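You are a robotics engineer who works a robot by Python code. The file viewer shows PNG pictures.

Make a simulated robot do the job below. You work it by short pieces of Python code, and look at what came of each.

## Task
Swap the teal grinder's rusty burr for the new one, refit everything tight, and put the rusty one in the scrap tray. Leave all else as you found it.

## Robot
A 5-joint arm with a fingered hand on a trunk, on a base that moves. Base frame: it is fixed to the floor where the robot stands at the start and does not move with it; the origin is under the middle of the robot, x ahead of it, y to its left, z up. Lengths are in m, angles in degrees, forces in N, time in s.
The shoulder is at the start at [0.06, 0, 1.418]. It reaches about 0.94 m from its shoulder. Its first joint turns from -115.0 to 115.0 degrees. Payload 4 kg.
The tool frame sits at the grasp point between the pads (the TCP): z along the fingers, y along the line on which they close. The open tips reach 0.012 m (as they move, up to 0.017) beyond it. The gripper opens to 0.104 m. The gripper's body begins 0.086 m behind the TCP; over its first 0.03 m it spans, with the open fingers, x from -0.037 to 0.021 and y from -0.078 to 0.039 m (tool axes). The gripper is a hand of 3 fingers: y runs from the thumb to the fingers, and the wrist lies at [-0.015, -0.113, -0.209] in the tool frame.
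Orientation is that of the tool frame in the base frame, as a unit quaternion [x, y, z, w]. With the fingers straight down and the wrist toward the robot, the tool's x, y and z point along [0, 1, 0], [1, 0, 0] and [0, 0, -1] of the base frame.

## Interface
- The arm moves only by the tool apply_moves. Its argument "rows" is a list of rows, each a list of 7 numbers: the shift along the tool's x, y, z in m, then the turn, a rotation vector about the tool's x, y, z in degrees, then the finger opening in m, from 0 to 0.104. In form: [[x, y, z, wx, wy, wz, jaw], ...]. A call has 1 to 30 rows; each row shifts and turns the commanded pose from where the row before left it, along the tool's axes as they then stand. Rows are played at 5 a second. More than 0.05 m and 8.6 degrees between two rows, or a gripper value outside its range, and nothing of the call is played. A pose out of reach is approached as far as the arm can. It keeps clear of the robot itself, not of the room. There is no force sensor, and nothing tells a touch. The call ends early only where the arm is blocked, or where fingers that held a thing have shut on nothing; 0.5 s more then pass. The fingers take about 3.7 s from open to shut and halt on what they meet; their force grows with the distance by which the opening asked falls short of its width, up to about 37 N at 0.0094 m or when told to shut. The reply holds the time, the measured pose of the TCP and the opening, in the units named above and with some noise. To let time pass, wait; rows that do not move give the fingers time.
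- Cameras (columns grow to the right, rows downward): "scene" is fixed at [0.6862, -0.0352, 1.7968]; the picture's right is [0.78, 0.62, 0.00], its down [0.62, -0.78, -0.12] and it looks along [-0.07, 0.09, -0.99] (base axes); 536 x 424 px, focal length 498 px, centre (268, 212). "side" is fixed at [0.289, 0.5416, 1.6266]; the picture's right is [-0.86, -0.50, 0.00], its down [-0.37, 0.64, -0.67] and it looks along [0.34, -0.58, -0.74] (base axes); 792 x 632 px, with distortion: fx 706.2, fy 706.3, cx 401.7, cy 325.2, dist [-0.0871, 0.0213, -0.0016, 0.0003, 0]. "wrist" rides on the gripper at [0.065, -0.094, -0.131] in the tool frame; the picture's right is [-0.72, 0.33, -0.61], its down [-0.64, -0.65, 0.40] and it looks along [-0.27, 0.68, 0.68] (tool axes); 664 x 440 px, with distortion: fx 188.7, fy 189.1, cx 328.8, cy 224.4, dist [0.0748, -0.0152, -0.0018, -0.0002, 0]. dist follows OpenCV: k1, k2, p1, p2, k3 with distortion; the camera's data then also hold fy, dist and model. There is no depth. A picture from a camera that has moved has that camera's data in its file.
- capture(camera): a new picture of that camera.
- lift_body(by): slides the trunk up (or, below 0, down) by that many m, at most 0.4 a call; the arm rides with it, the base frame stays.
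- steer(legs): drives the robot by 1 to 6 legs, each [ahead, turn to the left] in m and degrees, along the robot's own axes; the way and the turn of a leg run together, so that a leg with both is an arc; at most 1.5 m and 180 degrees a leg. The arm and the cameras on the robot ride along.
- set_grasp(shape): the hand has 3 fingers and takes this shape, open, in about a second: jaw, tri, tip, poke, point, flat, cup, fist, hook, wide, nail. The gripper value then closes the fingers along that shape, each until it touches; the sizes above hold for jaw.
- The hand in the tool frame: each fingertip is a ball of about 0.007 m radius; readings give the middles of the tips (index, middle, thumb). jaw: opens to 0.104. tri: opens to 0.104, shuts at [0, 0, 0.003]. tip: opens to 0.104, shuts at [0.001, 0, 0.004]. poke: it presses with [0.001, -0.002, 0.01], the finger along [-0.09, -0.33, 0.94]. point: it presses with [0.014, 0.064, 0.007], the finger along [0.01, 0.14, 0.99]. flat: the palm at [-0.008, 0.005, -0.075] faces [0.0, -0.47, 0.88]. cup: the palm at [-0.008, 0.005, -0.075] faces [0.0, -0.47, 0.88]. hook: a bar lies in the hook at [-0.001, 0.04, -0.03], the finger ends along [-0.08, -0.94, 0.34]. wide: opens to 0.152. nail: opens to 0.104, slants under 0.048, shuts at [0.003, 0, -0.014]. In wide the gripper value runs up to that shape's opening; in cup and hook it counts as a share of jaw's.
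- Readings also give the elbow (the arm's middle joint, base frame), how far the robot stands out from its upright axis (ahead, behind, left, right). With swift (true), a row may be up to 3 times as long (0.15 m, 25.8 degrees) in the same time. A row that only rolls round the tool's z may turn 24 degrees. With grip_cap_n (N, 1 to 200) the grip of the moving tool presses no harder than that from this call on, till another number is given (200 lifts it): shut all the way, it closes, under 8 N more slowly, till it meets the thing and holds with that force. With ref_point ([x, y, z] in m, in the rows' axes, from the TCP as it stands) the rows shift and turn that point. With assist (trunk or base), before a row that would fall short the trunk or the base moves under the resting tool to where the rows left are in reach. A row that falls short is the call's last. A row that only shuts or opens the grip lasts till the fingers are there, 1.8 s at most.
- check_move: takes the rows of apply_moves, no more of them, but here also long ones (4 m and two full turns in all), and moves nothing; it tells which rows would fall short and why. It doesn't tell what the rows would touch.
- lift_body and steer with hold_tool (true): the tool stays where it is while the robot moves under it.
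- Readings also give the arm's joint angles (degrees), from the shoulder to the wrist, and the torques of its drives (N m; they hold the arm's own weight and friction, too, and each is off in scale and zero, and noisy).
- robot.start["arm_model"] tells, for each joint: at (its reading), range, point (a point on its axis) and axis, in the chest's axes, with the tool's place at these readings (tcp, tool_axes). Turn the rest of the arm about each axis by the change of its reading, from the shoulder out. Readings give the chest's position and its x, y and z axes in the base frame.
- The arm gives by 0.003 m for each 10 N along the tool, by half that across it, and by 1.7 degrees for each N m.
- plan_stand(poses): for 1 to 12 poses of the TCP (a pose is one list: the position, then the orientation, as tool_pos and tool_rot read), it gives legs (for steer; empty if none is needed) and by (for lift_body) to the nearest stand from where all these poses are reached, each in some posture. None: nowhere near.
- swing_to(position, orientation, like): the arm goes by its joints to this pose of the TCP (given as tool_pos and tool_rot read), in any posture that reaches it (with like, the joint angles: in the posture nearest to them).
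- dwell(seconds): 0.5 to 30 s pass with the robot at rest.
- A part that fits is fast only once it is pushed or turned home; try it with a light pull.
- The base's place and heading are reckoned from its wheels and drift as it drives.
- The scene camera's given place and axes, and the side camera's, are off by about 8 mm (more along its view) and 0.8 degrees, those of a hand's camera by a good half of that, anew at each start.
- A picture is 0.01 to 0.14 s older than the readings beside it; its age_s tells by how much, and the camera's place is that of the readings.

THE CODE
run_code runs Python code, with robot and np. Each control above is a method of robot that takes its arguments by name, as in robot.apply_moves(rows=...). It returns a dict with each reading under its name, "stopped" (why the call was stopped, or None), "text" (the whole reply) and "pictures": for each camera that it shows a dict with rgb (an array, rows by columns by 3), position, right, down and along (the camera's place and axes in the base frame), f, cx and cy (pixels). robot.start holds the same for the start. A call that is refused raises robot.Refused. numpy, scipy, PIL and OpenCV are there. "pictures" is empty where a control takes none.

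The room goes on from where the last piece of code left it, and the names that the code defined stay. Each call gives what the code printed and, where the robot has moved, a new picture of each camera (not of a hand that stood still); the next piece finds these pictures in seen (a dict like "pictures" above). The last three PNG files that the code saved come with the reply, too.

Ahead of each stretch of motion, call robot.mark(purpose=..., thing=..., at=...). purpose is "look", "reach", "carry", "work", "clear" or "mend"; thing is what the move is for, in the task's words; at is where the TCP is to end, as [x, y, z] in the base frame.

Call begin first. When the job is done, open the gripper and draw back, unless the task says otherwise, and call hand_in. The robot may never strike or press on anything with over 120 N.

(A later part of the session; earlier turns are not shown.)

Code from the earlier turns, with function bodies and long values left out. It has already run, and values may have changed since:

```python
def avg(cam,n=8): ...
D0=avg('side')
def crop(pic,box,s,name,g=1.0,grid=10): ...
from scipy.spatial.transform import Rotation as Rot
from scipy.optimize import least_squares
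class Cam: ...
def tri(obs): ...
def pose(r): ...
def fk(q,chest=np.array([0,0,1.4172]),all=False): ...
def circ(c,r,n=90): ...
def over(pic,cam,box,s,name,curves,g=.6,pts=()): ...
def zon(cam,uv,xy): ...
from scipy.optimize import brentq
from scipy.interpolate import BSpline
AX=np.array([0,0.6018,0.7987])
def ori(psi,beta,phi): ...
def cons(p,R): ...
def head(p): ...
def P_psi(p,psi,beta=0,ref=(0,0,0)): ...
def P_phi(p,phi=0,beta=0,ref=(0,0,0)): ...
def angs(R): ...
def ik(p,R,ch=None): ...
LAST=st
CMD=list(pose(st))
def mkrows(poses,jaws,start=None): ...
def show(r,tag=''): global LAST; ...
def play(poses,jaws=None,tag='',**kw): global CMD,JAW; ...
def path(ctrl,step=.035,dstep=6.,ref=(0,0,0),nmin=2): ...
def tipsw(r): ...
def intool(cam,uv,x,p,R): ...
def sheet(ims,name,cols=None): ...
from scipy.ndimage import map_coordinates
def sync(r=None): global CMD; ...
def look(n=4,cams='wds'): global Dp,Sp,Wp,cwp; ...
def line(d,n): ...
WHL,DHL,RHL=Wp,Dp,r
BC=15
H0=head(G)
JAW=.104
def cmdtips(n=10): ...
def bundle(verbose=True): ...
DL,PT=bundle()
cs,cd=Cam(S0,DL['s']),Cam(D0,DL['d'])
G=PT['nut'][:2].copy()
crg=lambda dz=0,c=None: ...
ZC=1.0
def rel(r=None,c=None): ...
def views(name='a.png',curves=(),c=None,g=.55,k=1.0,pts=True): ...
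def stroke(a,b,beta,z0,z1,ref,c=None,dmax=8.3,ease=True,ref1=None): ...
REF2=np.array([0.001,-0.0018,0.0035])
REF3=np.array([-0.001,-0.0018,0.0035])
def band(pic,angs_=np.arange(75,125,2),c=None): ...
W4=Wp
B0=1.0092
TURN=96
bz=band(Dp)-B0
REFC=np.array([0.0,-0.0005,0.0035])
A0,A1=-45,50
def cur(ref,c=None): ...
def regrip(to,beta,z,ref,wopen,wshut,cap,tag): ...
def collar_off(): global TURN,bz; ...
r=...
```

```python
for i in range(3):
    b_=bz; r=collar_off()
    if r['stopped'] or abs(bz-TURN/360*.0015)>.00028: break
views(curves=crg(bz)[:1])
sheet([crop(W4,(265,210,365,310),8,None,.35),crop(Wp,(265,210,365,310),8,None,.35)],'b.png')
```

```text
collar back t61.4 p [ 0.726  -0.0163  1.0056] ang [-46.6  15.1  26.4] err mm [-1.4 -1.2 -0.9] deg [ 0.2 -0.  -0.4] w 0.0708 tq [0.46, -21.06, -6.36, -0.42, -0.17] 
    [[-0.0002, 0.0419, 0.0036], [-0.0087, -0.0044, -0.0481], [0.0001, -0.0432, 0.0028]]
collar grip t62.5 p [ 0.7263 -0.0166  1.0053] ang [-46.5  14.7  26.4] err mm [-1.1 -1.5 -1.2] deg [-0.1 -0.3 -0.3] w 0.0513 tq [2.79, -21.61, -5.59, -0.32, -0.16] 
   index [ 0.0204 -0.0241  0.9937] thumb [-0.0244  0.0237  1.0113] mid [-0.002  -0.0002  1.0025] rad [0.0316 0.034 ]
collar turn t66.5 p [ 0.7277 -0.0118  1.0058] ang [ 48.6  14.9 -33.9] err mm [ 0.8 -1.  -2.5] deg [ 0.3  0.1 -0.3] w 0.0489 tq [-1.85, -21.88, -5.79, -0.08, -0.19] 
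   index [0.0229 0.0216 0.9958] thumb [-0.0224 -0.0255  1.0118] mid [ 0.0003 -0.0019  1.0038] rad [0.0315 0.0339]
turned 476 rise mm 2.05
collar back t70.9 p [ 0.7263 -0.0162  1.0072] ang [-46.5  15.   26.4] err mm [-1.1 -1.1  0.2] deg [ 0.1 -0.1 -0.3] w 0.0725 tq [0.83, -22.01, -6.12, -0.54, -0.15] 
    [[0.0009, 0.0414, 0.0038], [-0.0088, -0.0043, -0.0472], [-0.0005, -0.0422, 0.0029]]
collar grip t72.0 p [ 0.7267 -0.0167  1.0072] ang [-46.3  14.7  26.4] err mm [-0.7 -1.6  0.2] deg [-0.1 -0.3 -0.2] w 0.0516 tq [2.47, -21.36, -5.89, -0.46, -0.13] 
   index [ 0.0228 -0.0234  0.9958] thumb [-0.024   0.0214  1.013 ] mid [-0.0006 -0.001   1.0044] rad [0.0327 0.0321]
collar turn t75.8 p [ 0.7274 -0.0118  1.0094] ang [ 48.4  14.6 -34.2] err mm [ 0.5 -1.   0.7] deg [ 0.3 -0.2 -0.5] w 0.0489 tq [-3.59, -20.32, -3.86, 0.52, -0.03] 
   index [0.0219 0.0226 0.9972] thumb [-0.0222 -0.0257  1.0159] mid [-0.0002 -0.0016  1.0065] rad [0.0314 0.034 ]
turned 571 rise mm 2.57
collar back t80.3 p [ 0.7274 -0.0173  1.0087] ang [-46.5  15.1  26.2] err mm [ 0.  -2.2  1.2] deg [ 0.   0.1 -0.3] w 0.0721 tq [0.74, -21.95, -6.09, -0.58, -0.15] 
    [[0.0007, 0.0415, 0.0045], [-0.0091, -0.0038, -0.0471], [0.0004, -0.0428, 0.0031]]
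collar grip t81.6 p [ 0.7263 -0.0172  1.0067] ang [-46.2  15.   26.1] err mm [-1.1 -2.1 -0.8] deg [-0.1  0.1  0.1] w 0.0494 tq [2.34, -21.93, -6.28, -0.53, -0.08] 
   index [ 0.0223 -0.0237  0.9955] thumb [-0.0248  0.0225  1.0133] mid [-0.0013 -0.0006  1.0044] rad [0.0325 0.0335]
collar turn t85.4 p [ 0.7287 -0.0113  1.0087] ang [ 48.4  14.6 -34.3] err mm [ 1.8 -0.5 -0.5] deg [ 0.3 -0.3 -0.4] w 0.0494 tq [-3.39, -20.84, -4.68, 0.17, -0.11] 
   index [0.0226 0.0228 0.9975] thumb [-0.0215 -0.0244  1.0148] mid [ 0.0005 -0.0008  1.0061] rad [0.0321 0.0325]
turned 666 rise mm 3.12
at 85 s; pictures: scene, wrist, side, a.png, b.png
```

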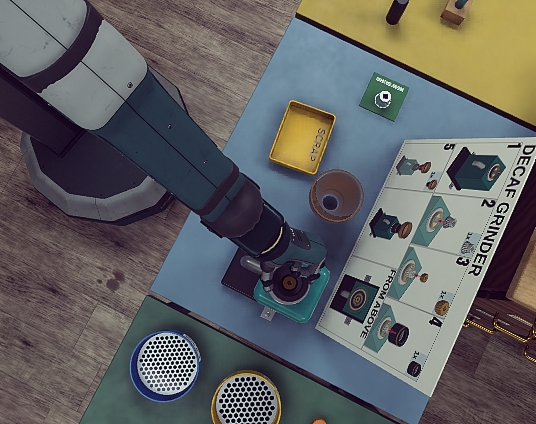

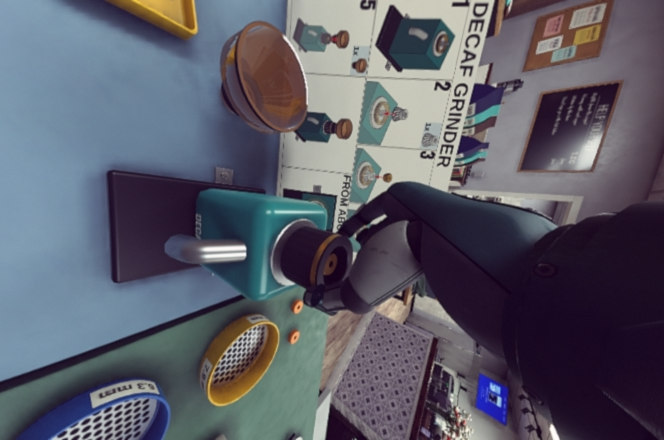

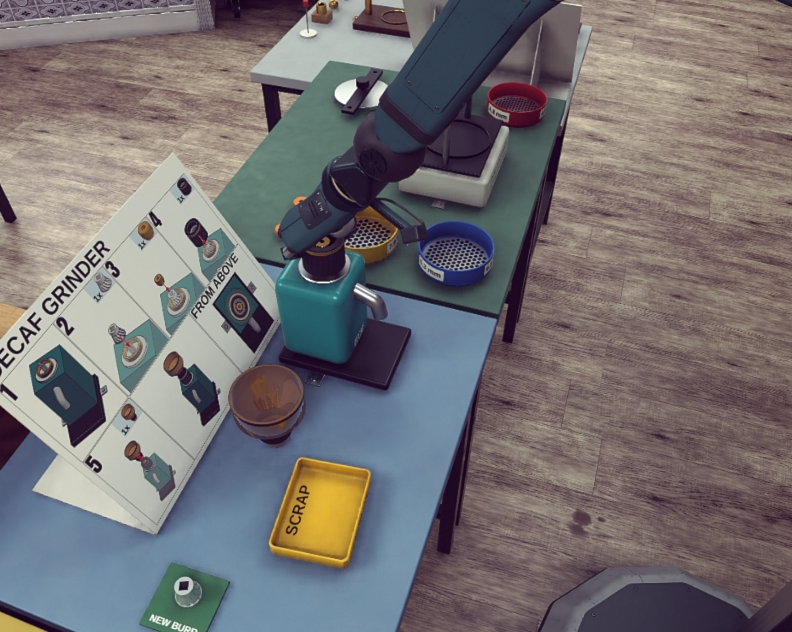

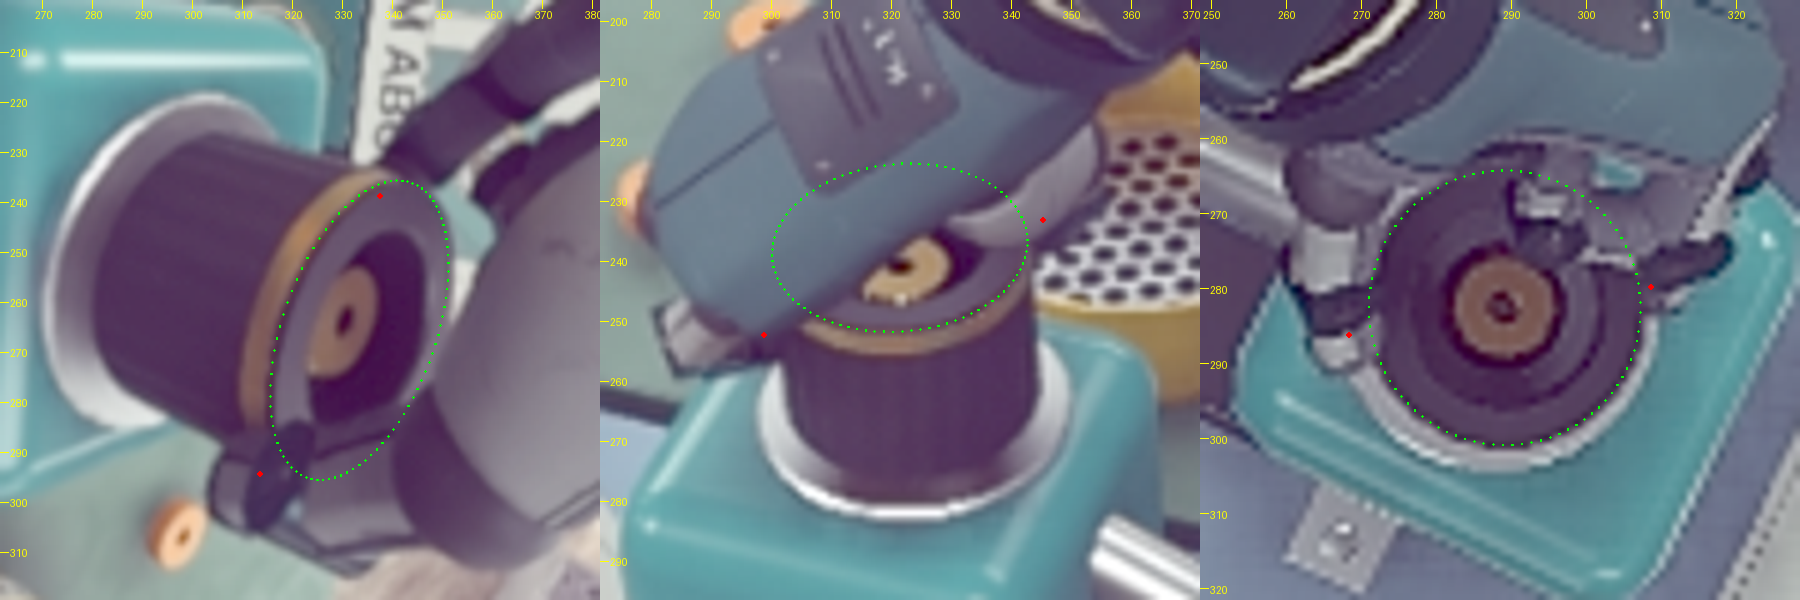

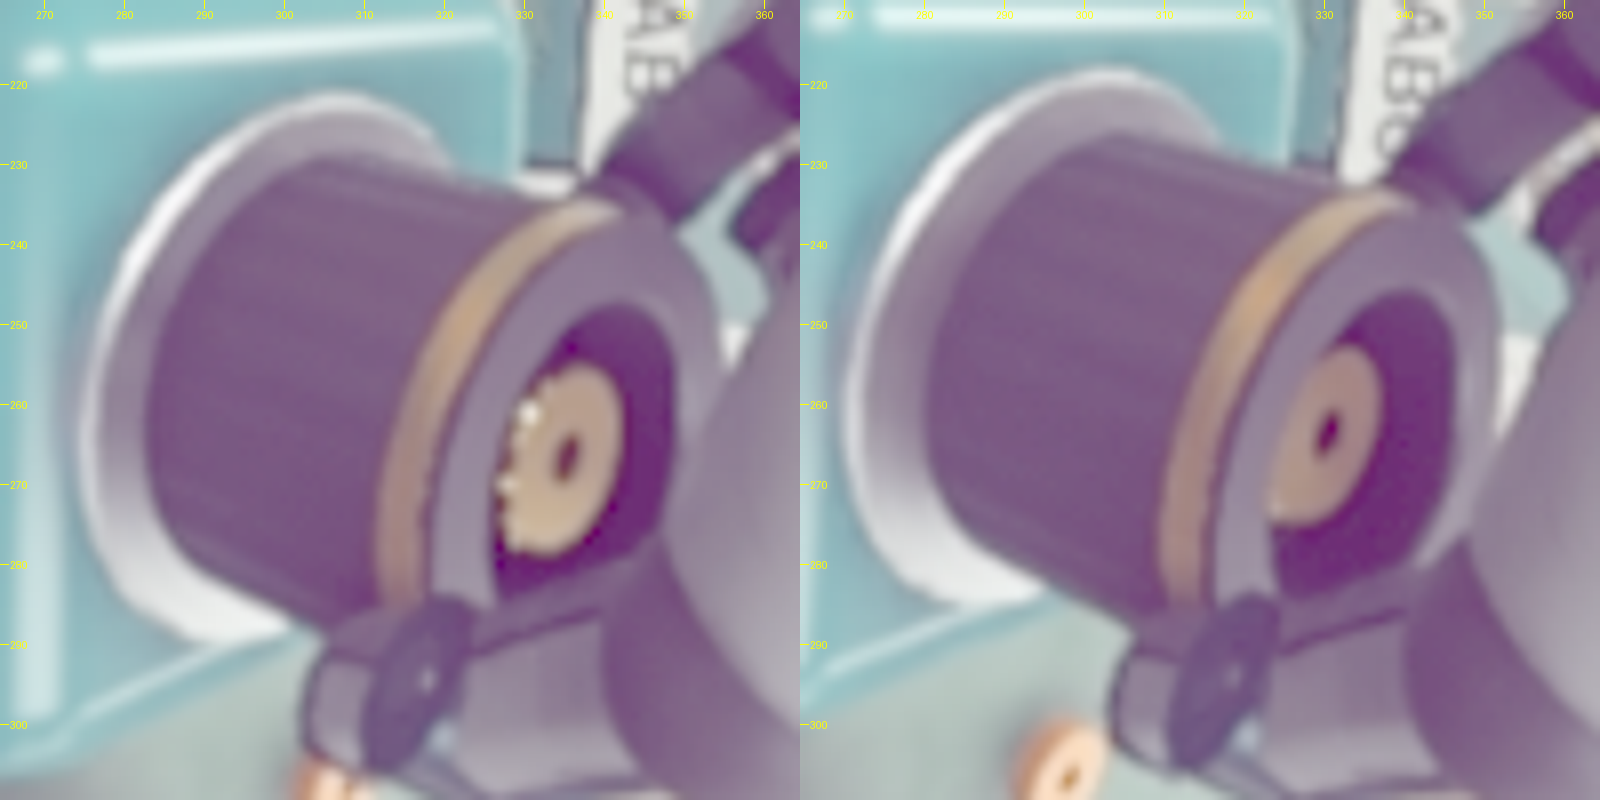

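```python
def fixcmd(gain=.7,verbose=True):
    d=(cmdtips(4)-(CMD[0]+np.array(LAST['fingertips'])@CMD[1].T)).mean(0)
    if verbose: print('   cmd drift mm',np.round(d*1e3,1))
    CMD[0]=CMD[0]+gain*d; return d
for i in range(3):
    fixcmd()
    b_=bz; r=collar_off()
    if r['stopped'] or abs(bz-b_-.0005)>.0003: break
views(curves=crg(bz)[:1])
sheet([crop(W4,(265,210,365,310),8,None,.35),crop(Wp,(265,210,365,310),8,None,.35)],'b.png')
```

```text
cmd drift mm [-1.  -2.4  1. ]
collar back t89.8 p [ 0.727 -0.015  1.007] ang [-46.7  15.1  26.5] err mm [-0.4  0.1 -1. ] deg [ 0.3 -0.1 -0.6] w 0.0706 tq [0.76, -20.68, -5.86, -0.45, -0.19] 
    [[-0.0002, 0.0417, 0.0042], [-0.0087, -0.004, -0.0472], [-0.0005, -0.0427, 0.0029]]
collar grip t90.9 p [ 0.7275 -0.0155  1.0065] ang [-46.3  14.7  26.4] err mm [ 0.1 -0.4 -1.5] deg [-0.1 -0.3 -0.2] w 0.0505 tq [2.8, -21.13, -5.34, -0.2, -0.15] 
   index [ 0.0227 -0.0242  0.9946] thumb [-0.023   0.0235  1.013 ] mid [-0.0001 -0.0004  1.0038] rad [0.0332 0.0329]
collar turn t94.8 p [ 0.7283 -0.0099  1.0093] ang [ 48.4  14.5 -34.2] err mm [ 1.4  0.9 -0.5] deg [ 0.4 -0.3 -0.4] w 0.0489 tq [-2.69, -23.26, -5.95, -0.27, -0.18] 
   index [0.0237 0.0237 0.9989] thumb [-0.0226 -0.0243  1.0154] mid [ 0.0005 -0.0003  1.0071] rad [0.0336 0.0332]
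turned 761 rise mm 3.5
   cmd drift mm [-1.  -0.3 -0.2]
collar back t99.9 p [ 0.7265 -0.0154  1.0092] ang [-46.5  15.2  26.1] err mm [-0.9 -0.3  0.8] deg [ 0.1  0.2 -0.3] w 0.0737 tq [0.65, -21.03, -6.38, -0.42, -0.19] 
    [[-0.0003, 0.0417, 0.0036], [-0.0086, -0.0042, -0.0476], [0.0005, -0.0431, 0.0031]]
collar grip t101.0 p [ 0.727  -0.015   1.0079] ang [-46.3  15.1  26.1] err mm [-0.4  0.1 -0.5] deg [-0.   0.1 -0. ] w 0.0507 tq [2.25, -22.61, -6.59, -0.75, -0.09] 
   index [ 0.0235 -0.0221  0.9966] thumb [-0.0232  0.0236  1.0145] mid [0.0001 0.0007 1.0056] rad [0.0323 0.0331]
collar turn t104.9 p [ 0.7259 -0.008   1.0099] ang [ 48.5  14.7 -34. ] err mm [-1.   2.8 -0.3] deg [ 0.4 -0.1 -0.3] w 0.0492 tq [1.16, -21.55, -5.7, -0.34, -0.29] 
   index [0.0201 0.026  0.9987] thumb [-0.0233 -0.0213  1.0157] mid [-0.0016  0.0024  1.0072] rad [0.0329 0.0316]
turned 856 rise mm -0.62
at 105 s; pictures: scene, wrist, side, a.png, b.png
```

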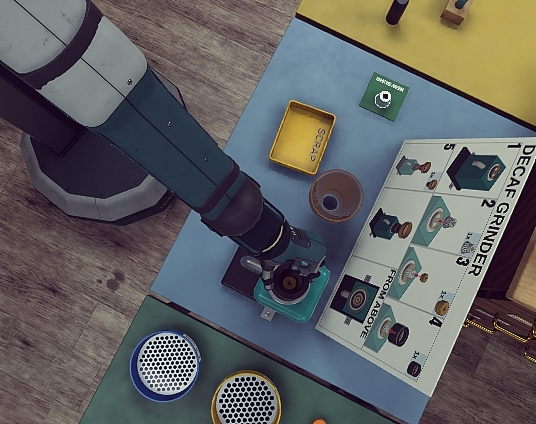

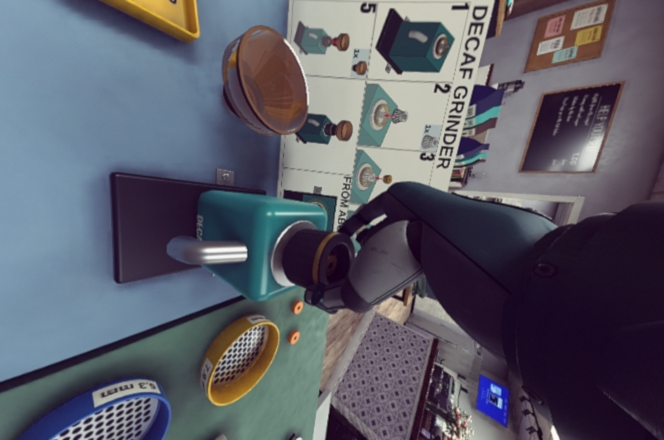

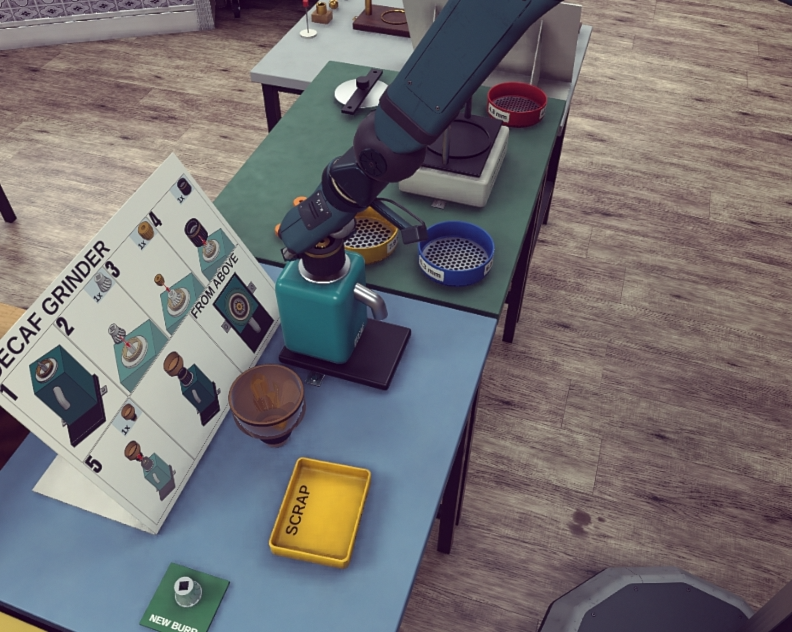

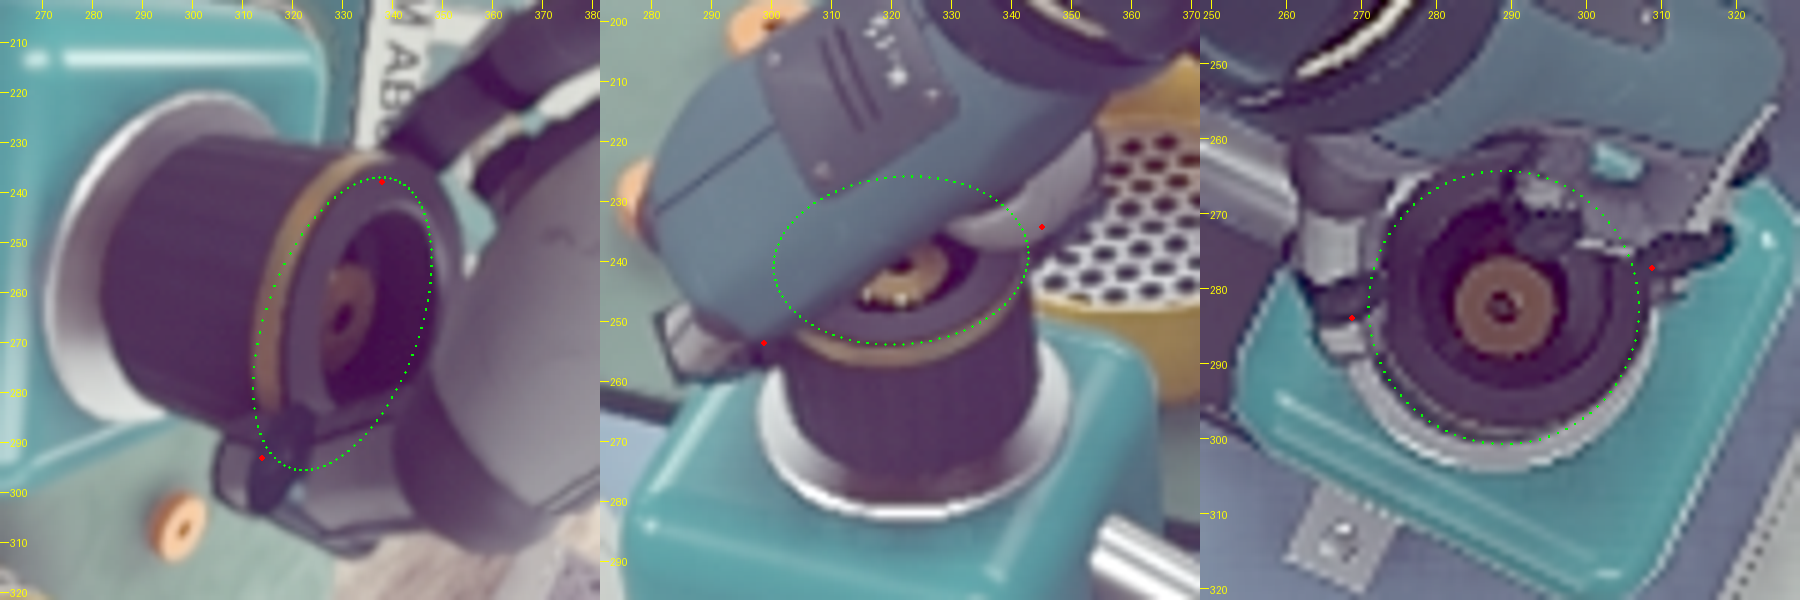

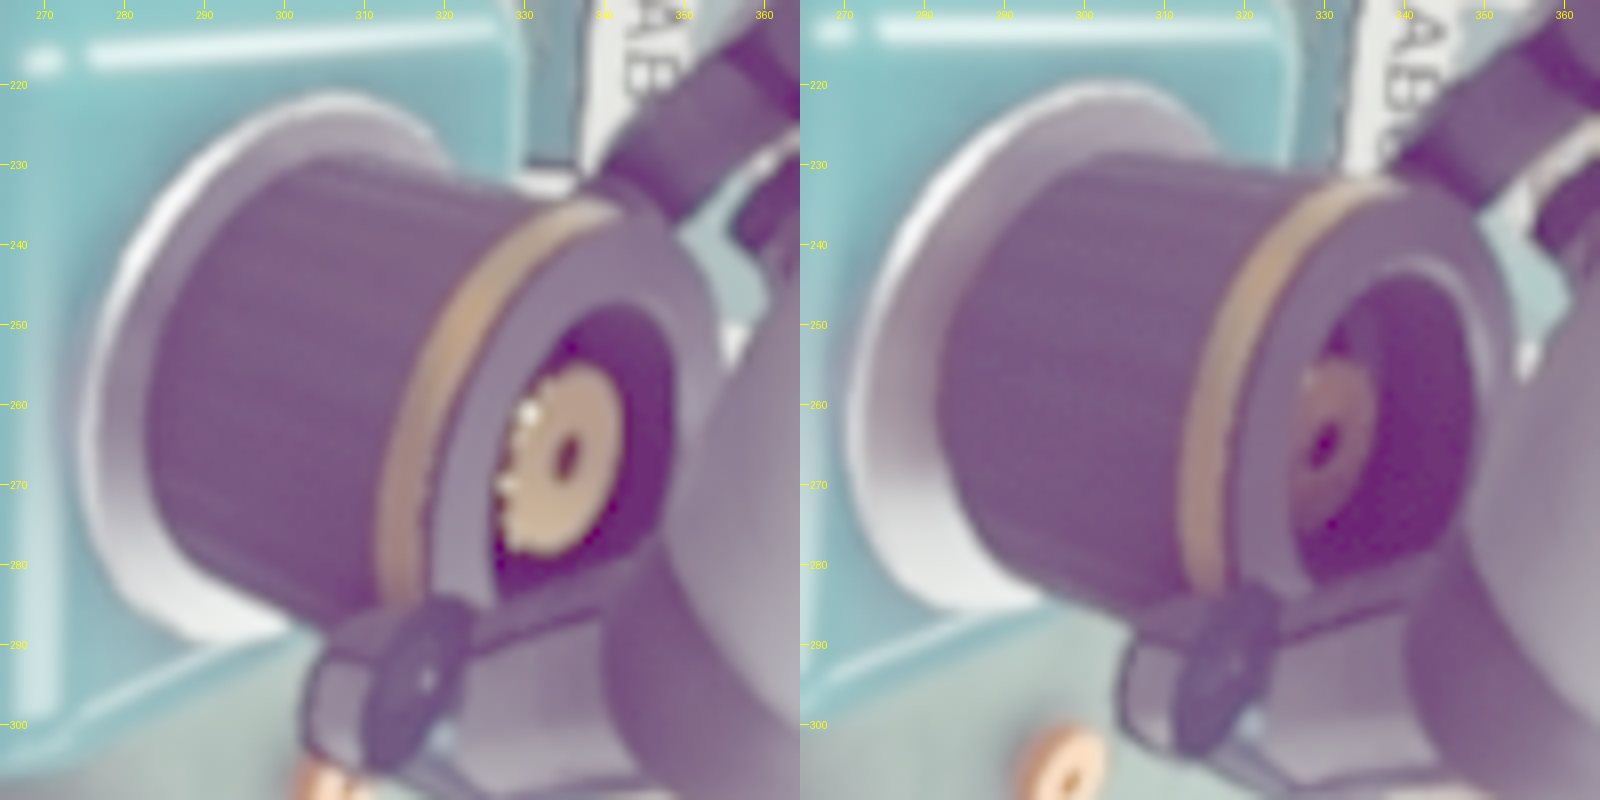

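```python
def circ3(c,ax,h,r,n=360):
    ax=np.array(ax,float);ax/=np.linalg.norm(ax); e1=np.cross([0,1,0],ax);e1/=np.linalg.norm(e1);e2=np.cross(ax,e1)
    t=np.linspace(0,2*np.pi,n,endpoint=False); return np.array(c)+h*ax+r*(np.outer(np.cos(t),e1)+np.outer(np.sin(t),e2))
def cdist(cam,C3,pts):
    uv=cam.proj(C3); out=[]
    for q in pts:
        i=np.argmin(((uv-q)**2).sum(1)); t=uv[(i+1)%len(uv)]-uv[i-1]; t/=np.linalg.norm(t); d=np.array(q)-uv[i]; out.append(t[0]*d[1]-t[1]*d[0])
    return out
def fitpart(obs,c0,tilt=True,sz=1.0,st=1.0):
    "obs: (cam, height along the axis, radius, pixels)"
    def res(x):
        ax=[x[3],x[4],1] if tilt else [0,0,1]
        return np.r_[sum((cdist(cam,circ3(x[:3],ax,h,r),pts) for cam,h,r,pts in obs),[]),(x[2]-c0[2])/sz*.3,x[3:]/st*.3]
    o=least_squares(res,np.r_[c0,0,0],x_scale=[1e-3]*3+[.02]*2,loss='soft_l1',f_scale=.5,diff_step=None)
    return o.x[:3],np.array([o.x[3],o.x[4],1])/np.linalg.norm([o.x[3],o.x[4],1]),np.round(np.std(o.fun),2)
def px(pts,box,s,ox=0,oy=0): return [((x-ox)/s+box[0]-.5,(y-oy)/s+box[1]-.5) for x,y in pts]
cw4=Cam(W4,DL['w'])
ref_obs=[(cw4,-.0046,.0283,px([(595,207),(520,232),(455,320),(412,440),(400,560)],(265,210),8)),
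 (cw4,0,.020,px([(615,302),(676,420),(492,540),(535,380),(660,330)],(265,210),8)),
 (cw4,-.0455,.028,px([(320,157),(215,215),(146,420),(175,545)],(265,210),8))]
print(fitpart(ref_obs,[*G,1.0143]))
obs=[(cwp,-.0046,.0283,px([(1370,185),(1300,215),(1245,310),(1205,440),(1200,560)],(265,210),8,800)),
 (cwp,0,.020,px([(1400,268),(1476,400),(1288,520),(1320,345),(1455,300)],(265,210),8,800)),
 (cwp,-.0455,.028,px([(1100,152),(1000,225),(937,400),(975,530)],(265,210),8,800))]
c,ax,e=fitpart(obs,[*G,1.018]); print(c,ax,e)
p,R=pose(LAST); print('axis in tool',R.T@ax,'top in tool',R.T@(c-p))
views(curves=[circ3(c,ax,h,r_,90) for _,h,r_,_ in obs])
for a in (50,47,45,43,41):
    q=P_psi([*G,1.01],H0+a,BC,REFC); print(a,np.round(angs(q[1]),1),q[1]@R.T@ax)
```

```text
(array([ 0.7301, -0.0124,  1.0111]), array([0.0357, 0.0187, 0.9992]), np.float64(0.76))
[ 0.7276 -0.0092  1.018 ] [-0.013   0.0884  0.996 ] 0.38
axis in tool [-0.4906 -0.1967 -0.8489] top in tool [-0.0061 -0.0018 -0.0054]
50 [ 48.8  15.  -34.2] [-0.0126  0.0949  0.9954]
47 [ 45.8  15.  -30. ] [0.0443 0.0459 0.998 ]
45 [ 43.8  15.  -27.7] [0.0737 0.0149 0.9972]
43 [ 41.8  15.  -25.6] [ 0.0979 -0.0149  0.9951]
41 [ 39.8  15.  -23.6] [ 0.1175 -0.0439  0.9921]
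at 105 s; pictures: a.png
```

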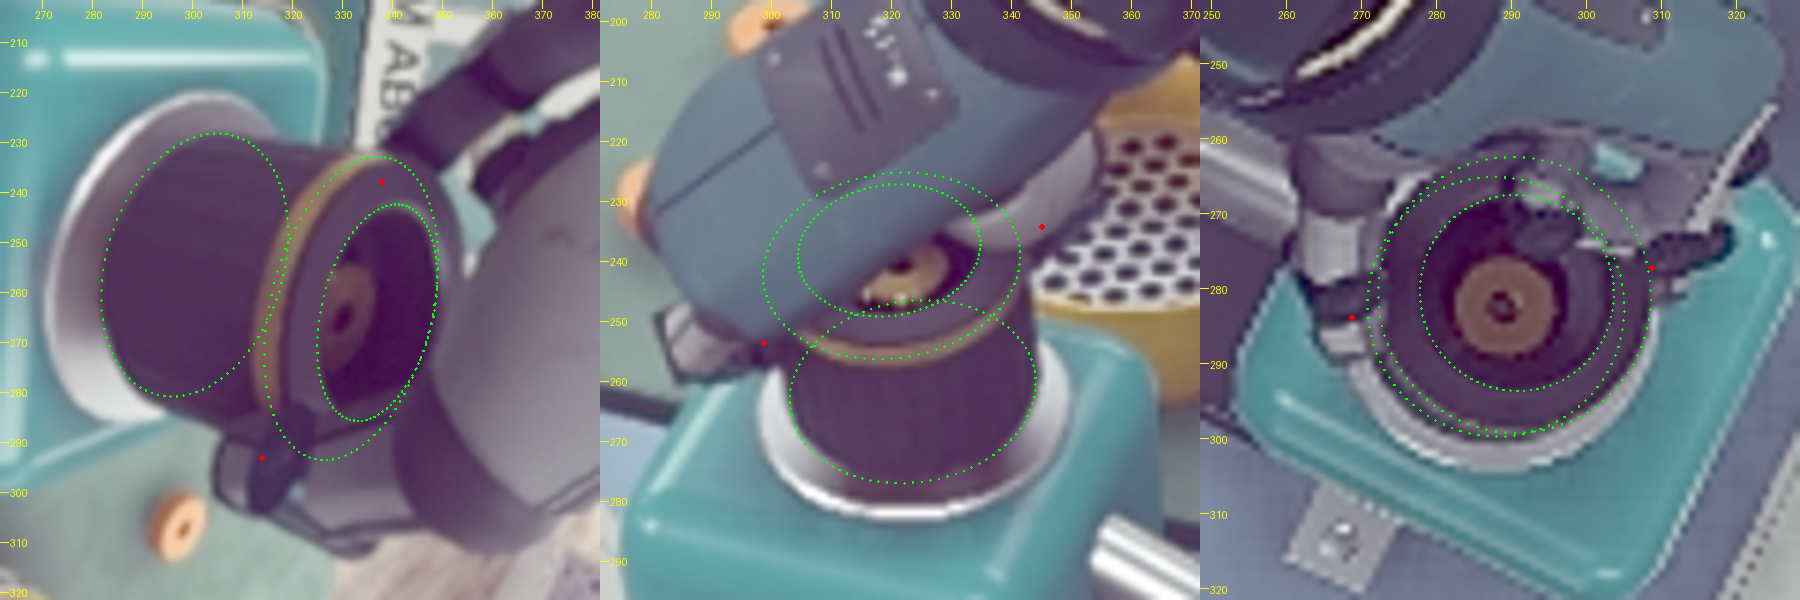

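```python
def hold(c,ax,r=None):
    p,R=pose(r or LAST); ax=np.array(ax,float)/np.linalg.norm(ax); return dict(c=R.T@(np.array(c)-p),a=R.T@ax)
def P_obj(X,h,Rn=None):
    "feasible pose with the held part upright and its reference point at X"
    X=np.array(X,float); R=CMD[1] if Rn is None else Rn; a=R@h['a']; v=np.cross(a,[0,0,1.])
    R0=Rot.from_rotvec(v/max(np.linalg.norm(v),1e-12)*np.arctan2(np.linalg.norm(v),a[2])).as_matrix()@R
    ah=R0@AX; y0=head(X)-np.degrees(np.arctan2(ah[1],ah[0]))
    Rz=lambda y:Rot.from_euler('z',y,degrees=True).as_matrix()@R0
    y=brentq(lambda y:cons(X-Rz(y)@h['c'],Rz(y)),y0-30,y0+30); return X-Rz(y)@h['c'],Rz(y)
def opath(ctrl,h,step=.028,start=None):
    c=np.array([CMD[0]+CMD[1]@h['c'] if start is None else start]+list(ctrl),float)
    k=min(2,len(c)-1); sp=BSpline(np.r_[[0]*k,np.linspace(0,1,len(c)-k+1),[1]*k],c,k)
    u=np.linspace(0,1,200); V=sp(u); s=np.r_[0,np.cumsum(np.linalg.norm(np.diff(V,axis=0),axis=1))]/step; n=2
    while True:
        w=np.minimum(1,np.minimum(np.arange(1,n+1)/3,np.arange(n,0,-1)/4))
        if w.sum()>=s[-1]: break
        n+=1
    return [P_obj(v,h) for v in sp(np.interp(np.cumsum(w)/w.sum()*s[-1],s,u))]
fixcmd()
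HC=hold([0.7272,-0.0098,1.0185],[-.025,.082,1]); print(HC)
robot.mark(purpose='carry',thing='collar of the teal grinder',at=[0.59,0.088,0.838])
ps=[P_obj([*G,z],HC) for z in (1.021,1.026,1.034,1.045,1.057,1.067,1.072)]
print([np.round(angs(q[1]),1) for q in ps[:1]],ps[0][0]-CMD[0])
r=play(ps,tag='lift collar'); rel()
look(8)
p,R=pose(r); c=p+R@HC['c']; ax=R@HC['a']
views(curves=[circ3(c,ax,h,r_,90) for _,h,r_,_ in obs],c=[*G,1.025],k=1.2)
crop(Dp,(285,200,365,295),11,'b.png',.55); crop(Wp,(220,205,365,305),8,'c.png',.55)
```

```text
cmd drift mm [-0.  -0.4  0.5]
{'c': array([-0.0064, -0.0027, -0.0056]), 'a': array([-0.4852, -0.2093, -0.849 ])}
[array([ 42.6,  12.1, -29.8])] [-0.0005  0.0007  0.0021]
Traceback (most recent call last):
  File "code30", line 25, in <module>
    r=play(ps,tag='lift collar'); rel()
  File "code8", line 47, in play
    r=robot.apply_moves(rows=mkrows(poses[i:i+30],jaws[i:i+30]),**kw)
Refused: row 1 steps farther than a row can; nothing moved
at 105 s; pictures: scene, wrist, side
```

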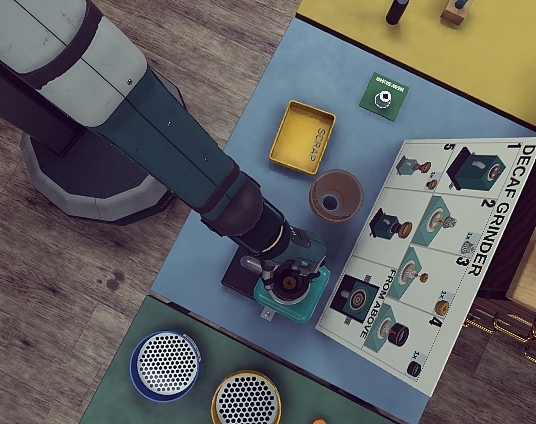

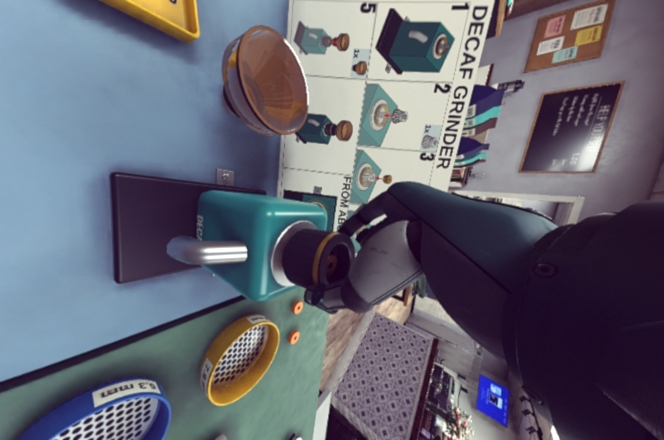

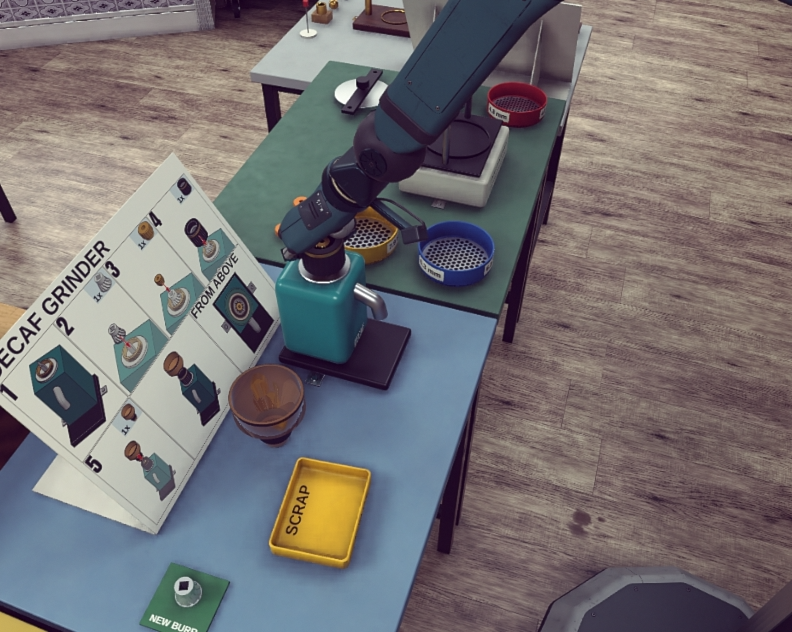

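```python
def blend(targets,ws,h):
    "held part's point goes to targets while the hand blends from its present attitude to the upright one"
    a0=angs(CMD[1]); c0=CMD[0]+CMD[1]@h['c']; out=[]
    for X,w in zip(targets,ws):
        a1=angs(P_obj(X,h)[1]); a=a0+(a1-a0)*w; X=np.array(X,float); X[:2]=c0[:2]+(X[:2]-c0[:2])*w
        out.append(P_phi(X,a[2],a[1],h['c']))
    return out
ps=blend([[*G,z] for z in (1.022,1.027,1.035,1.045,1.057,1.067,1.072)],[.1,.45,.8,1,1,1,1],HC)
r=play(ps,tag='lift collar'); rel()
look(8)
p,R=pose(r); c=p+R@HC['c']; ax=R@HC['a']
views(curves=[circ3(c,ax,h,r_,90) for _,h,r_,_ in obs],c=[*G,1.025],k=1.2)
crop(Dp,(285,200,365,295),11,'b.png',.55); crop(Wp,(220,205,365,305),8,'c.png',.55)
```

```text
lift collar t106.7 p [ 0.7267 -0.0113  1.062 ] ang [ 42.3  11.9 -29.9] err mm [ 0.3 -0.9 -1.6] deg [ 0.1 -0.2 -0.3] w 0.0498 tq [1.07, -22.88, -6.8, -0.78, -0.19] 
   index [0.0238 0.0226 1.0508] thumb [-0.0237 -0.0226  1.0678] mid [0.     0.     1.0593] rad [0.0328 0.0327]
at 107 s; pictures: scene, wrist, side, a.png, b.png, c.png
```

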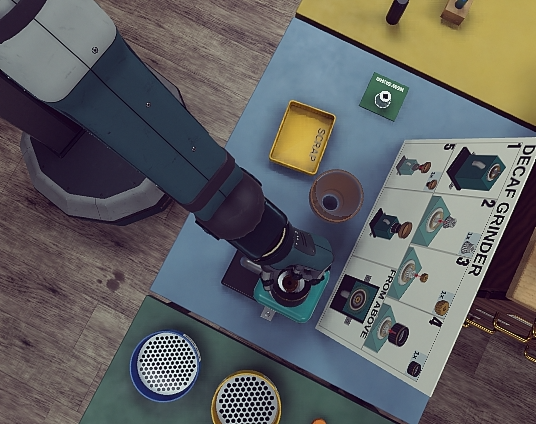

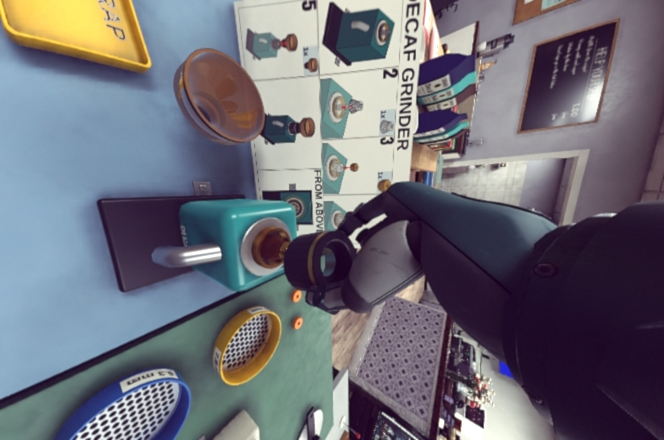

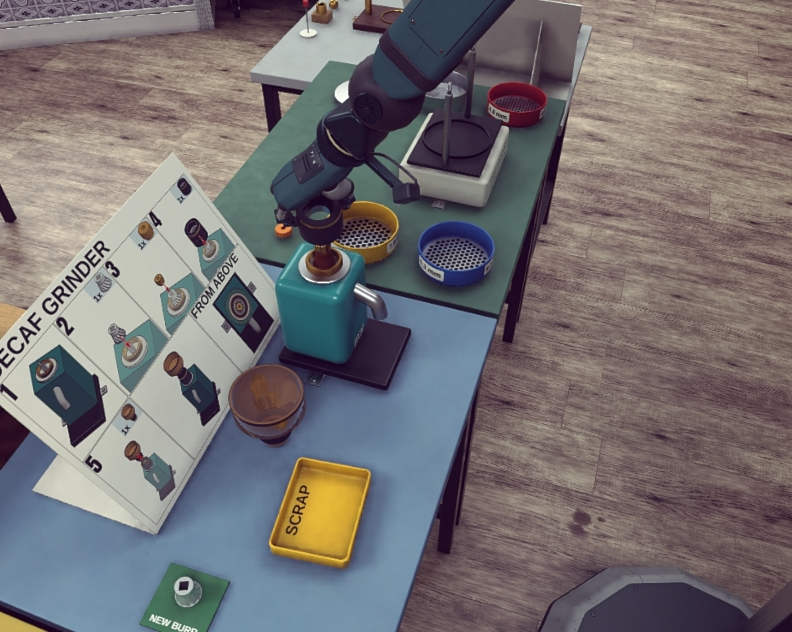

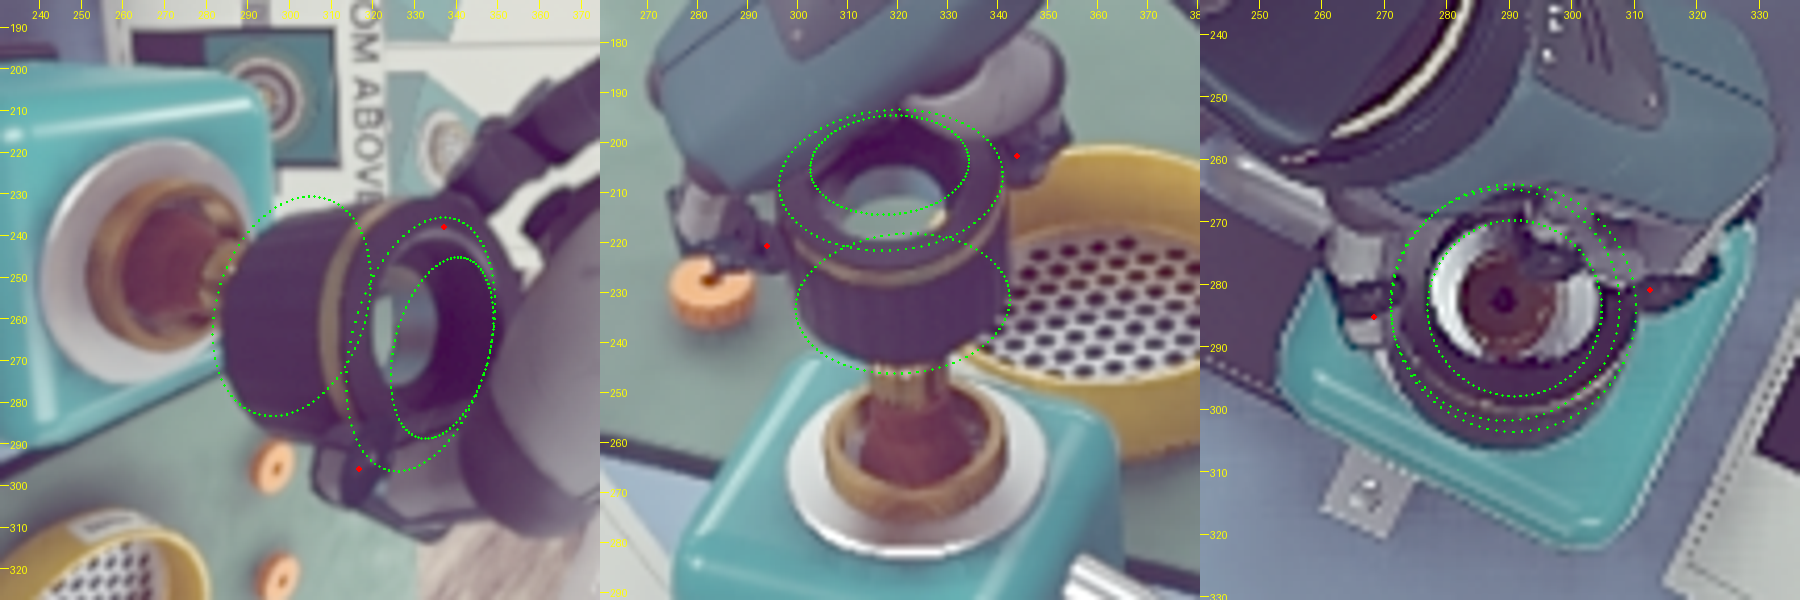

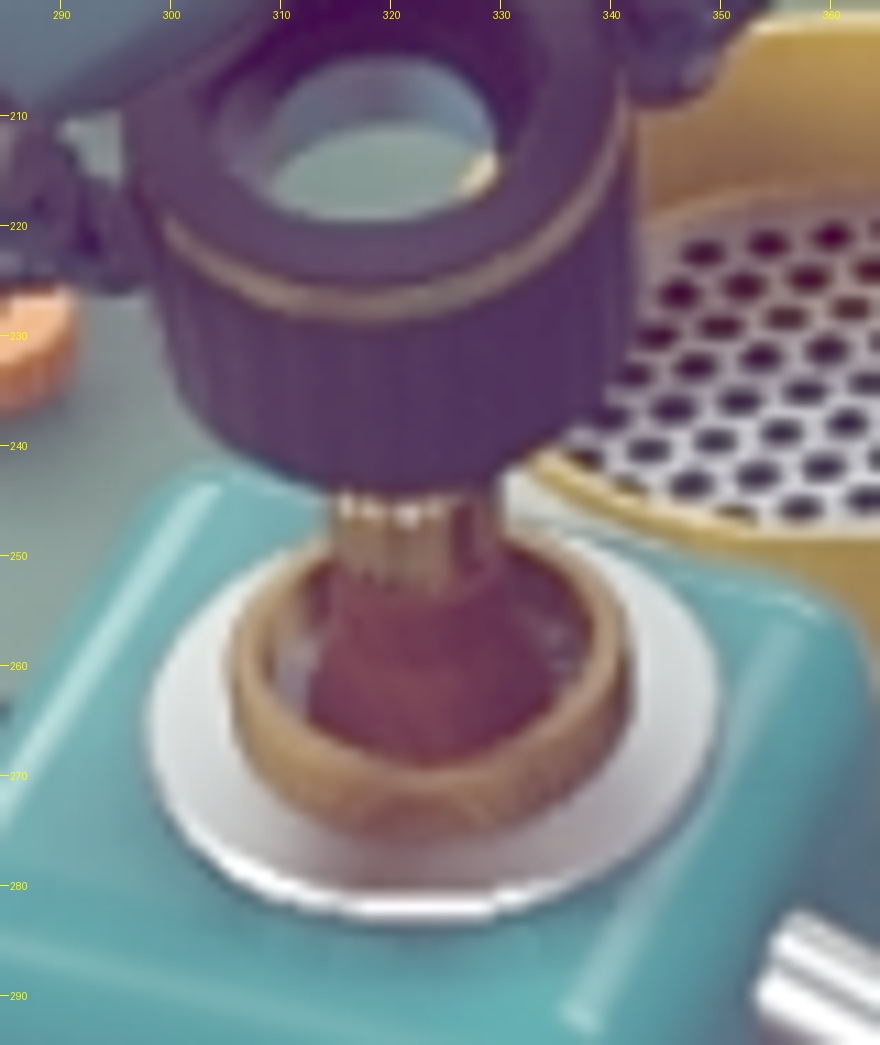

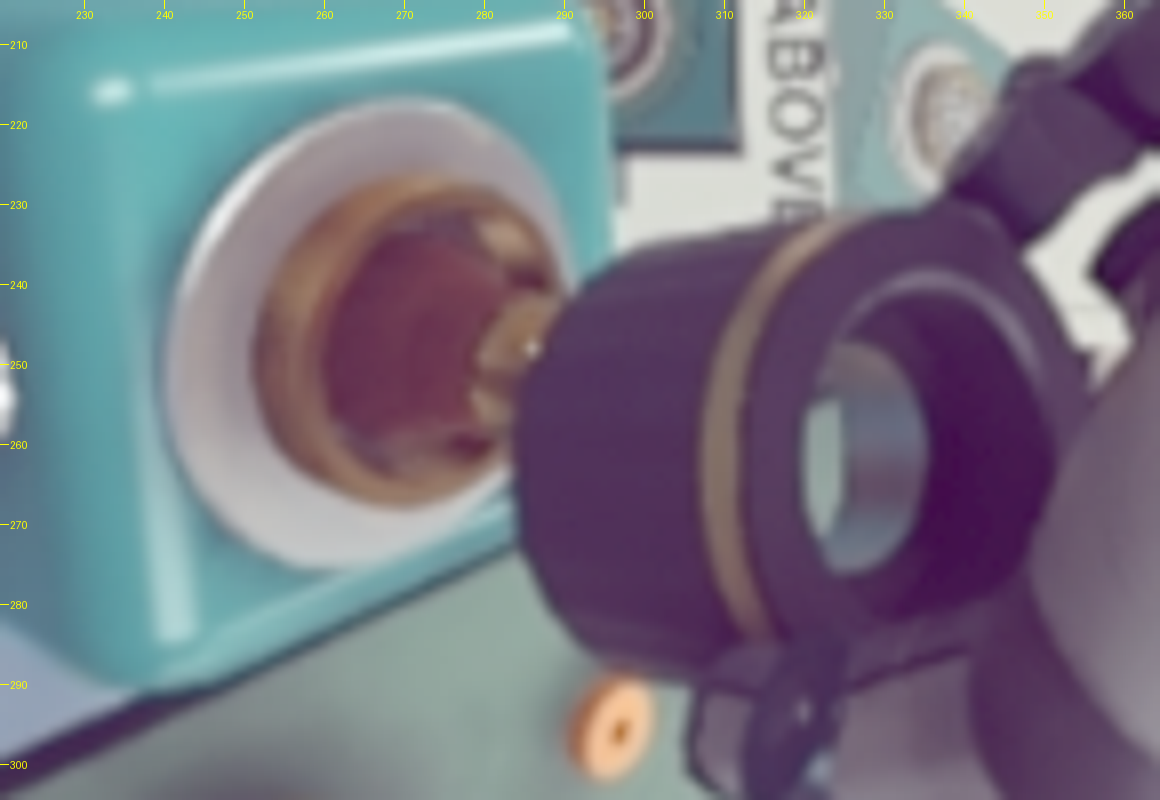

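```python
W5,D5,S5,R5=Wp,Dp,Sp,r
obs=[(cwp,-.0046,.0283,px([(835,222),(770,275),(728,370),(720,470),(735,580)],(220,205),8)),
 (cwp,0,.020,px([(930,278),(1040,375),(803,450),(845,573),(845,315),(940,600)][:5],(220,205),8)),
 (cwp,-.0455,.028,px([(600,268),(535,360),(513,480),(550,610)],(220,205),8)),
 (cd,-.0046,.0283,px([(180,240),(270,295),(360,308),(480,282),(590,190)],(285,200),11)),
 (cd,0,.020,px([(360,221),(280,207),(470,197)],(285,200),11)),
 (cd,-.0455,.028,px([(200,425),(300,485),(400,492),(520,465),(600,410)],(285,200),11))]
c,ax,e=fitpart(obs,[*G,1.07]); print(c,ax,e)
CC=[(-.0046,.0283),(0,.02),(-.0455,.028)]
views(curves=[circ3(c,ax,h,r_,90) for h,r_ in CC],c=[*G,1.05])
HC=hold(c,ax); print(HC, angs(P_obj([*G,1.07],HC)[1]))
t=tipsw(r)[[0,2]]-c; print('tips along axis',t@ax)
```

```text
[ 0.7236 -0.008   1.0721] [-0.1665  0.2316  0.9584] 0.52
{'c': array([-0.001 , -0.0022, -0.0108]), 'a': array([-0.2245, -0.1651, -0.9604])} [ 20.3208   9.5013 -13.157 ]
tips along axis [-0.021  -0.0072]
at 107 s; pictures: a.png
```

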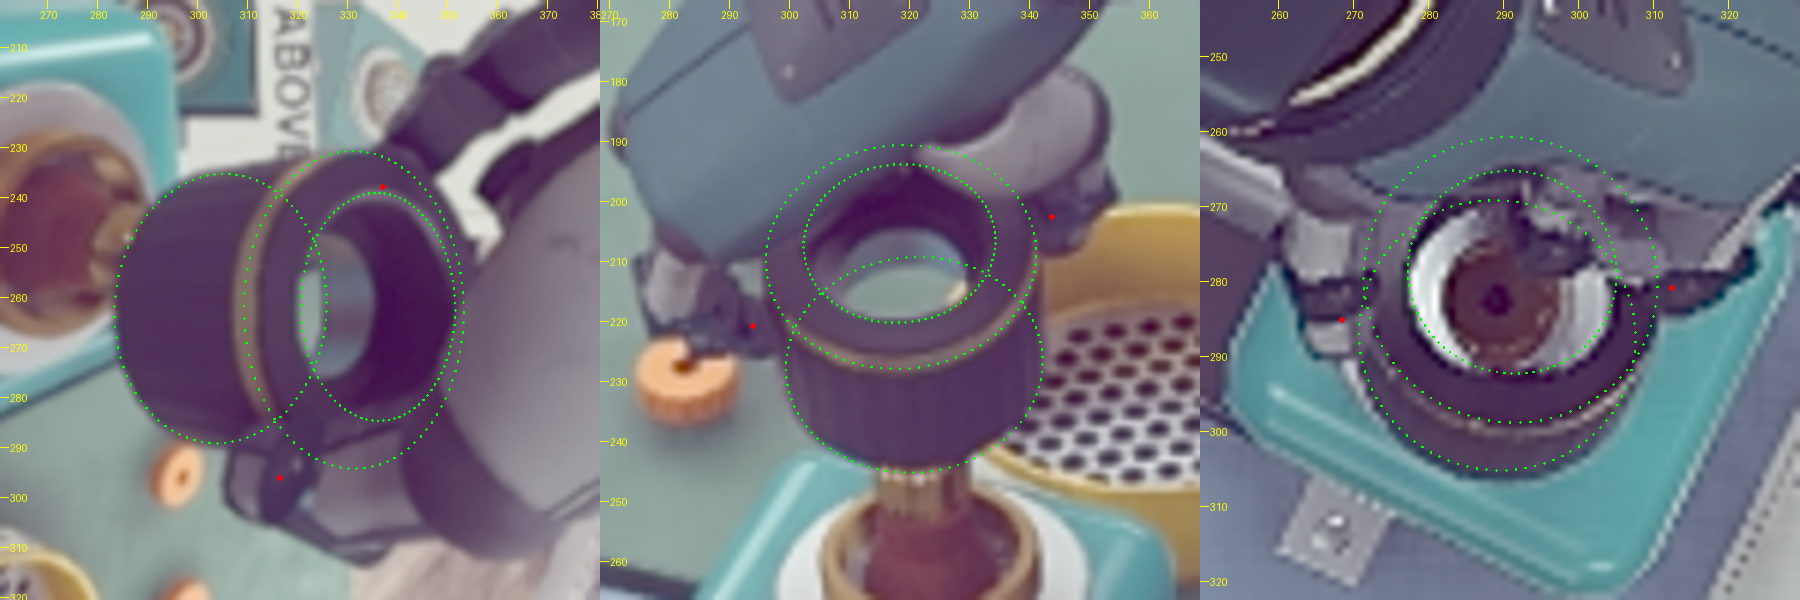

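```python
TZ=0.8007; CP=np.array([0.585,0.088])
ps=path([[0.66,0.05,1.085,9,-12],[CP[0]+.005,CP[1],1.03,9,-9],[*CP,TZ+.0455+.012,9,-9]],step=.03,dstep=7,ref=HC['c'])
for q in ps: print(q[0]+q[1]@(HC['c']-.0455*HC['a']),np.round(angs(q[1]),1))
print(robot.check_move(rows=mkrows(ps,JAW))['text'])
r=play(ps,tag='carry collar'); print(r['fingertips'])
look(6)
p,R=pose(r); c=p+R@HC['c']; ax=R@HC['a']
views(curves=[circ3(c,ax,h,r_,90) for h,r_ in CC],c=c-[0,0,.015])
crop(Wp,(270,215,370,310),10,'b.png',.5)
S6,D6=avg('scene',12),avg('side',12)
sheet([crop(S6,(260,252,320,312),12,None,.5),crop(D6,(290,225,355,290),12,None,.6)],'c.png')
```

```text
[ 0.7224 -0.0101  1.0308] [ 41.1  11.7 -27.7]
[0.7058 0.0048 1.0318] [ 37.9  11.1 -23.9]
[0.6852 0.0233 1.0316] [ 33.4  10.3 -19.4]
[0.6631 0.0426 1.029 ] [ 28.7   9.6 -15.2]
[0.6394 0.0614 1.0212] [ 24.9   9.1 -11.7]
[0.618  0.0748 1.0054] [ 23.9   9.  -10.2]
[0.605  0.0818 0.9798] [23.9  9.  -9.7]
[0.5973 0.0858 0.9515] [23.9  9.  -9.4]
[0.5922 0.0883 0.9224] [23.9  9.  -9.2]
[0.5888 0.0898 0.893 ] [23.9  9.  -9.1]
[0.5864 0.0906 0.8635] [23.9  9.  -9. ]
[0.585  0.091  0.8382] [24.  9. -9.]
[0.5843 0.0911 0.8213] [24.  9. -9.]
[0.5841 0.0911 0.8128] [24.  9. -9.]
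every row is in reach
fingertips at the last pose, as now bent (base frame): [[0.614, 0.103, 0.839], [0.593, 0.092, 0.908], [0.555, 0.074, 0.851]]
carry collar t110.0 p [0.5851 0.0894 0.8486] ang [23.8  9.1 -8.8] err mm [-0.6  1.9  1.4] deg [ 0.1  0.2 -0.2] w 0.0493 tq [0.52, -21.2, -4.01, -0.64, -0.13] 
[[-0.0012, 0.0317, 0.0037], [-0.009, -0.0018, -0.0587], [-0.0022, -0.0352, 0.0029]]
at 110 s; pictures: scene, wrist, side, a.png, b.png, c.png
```

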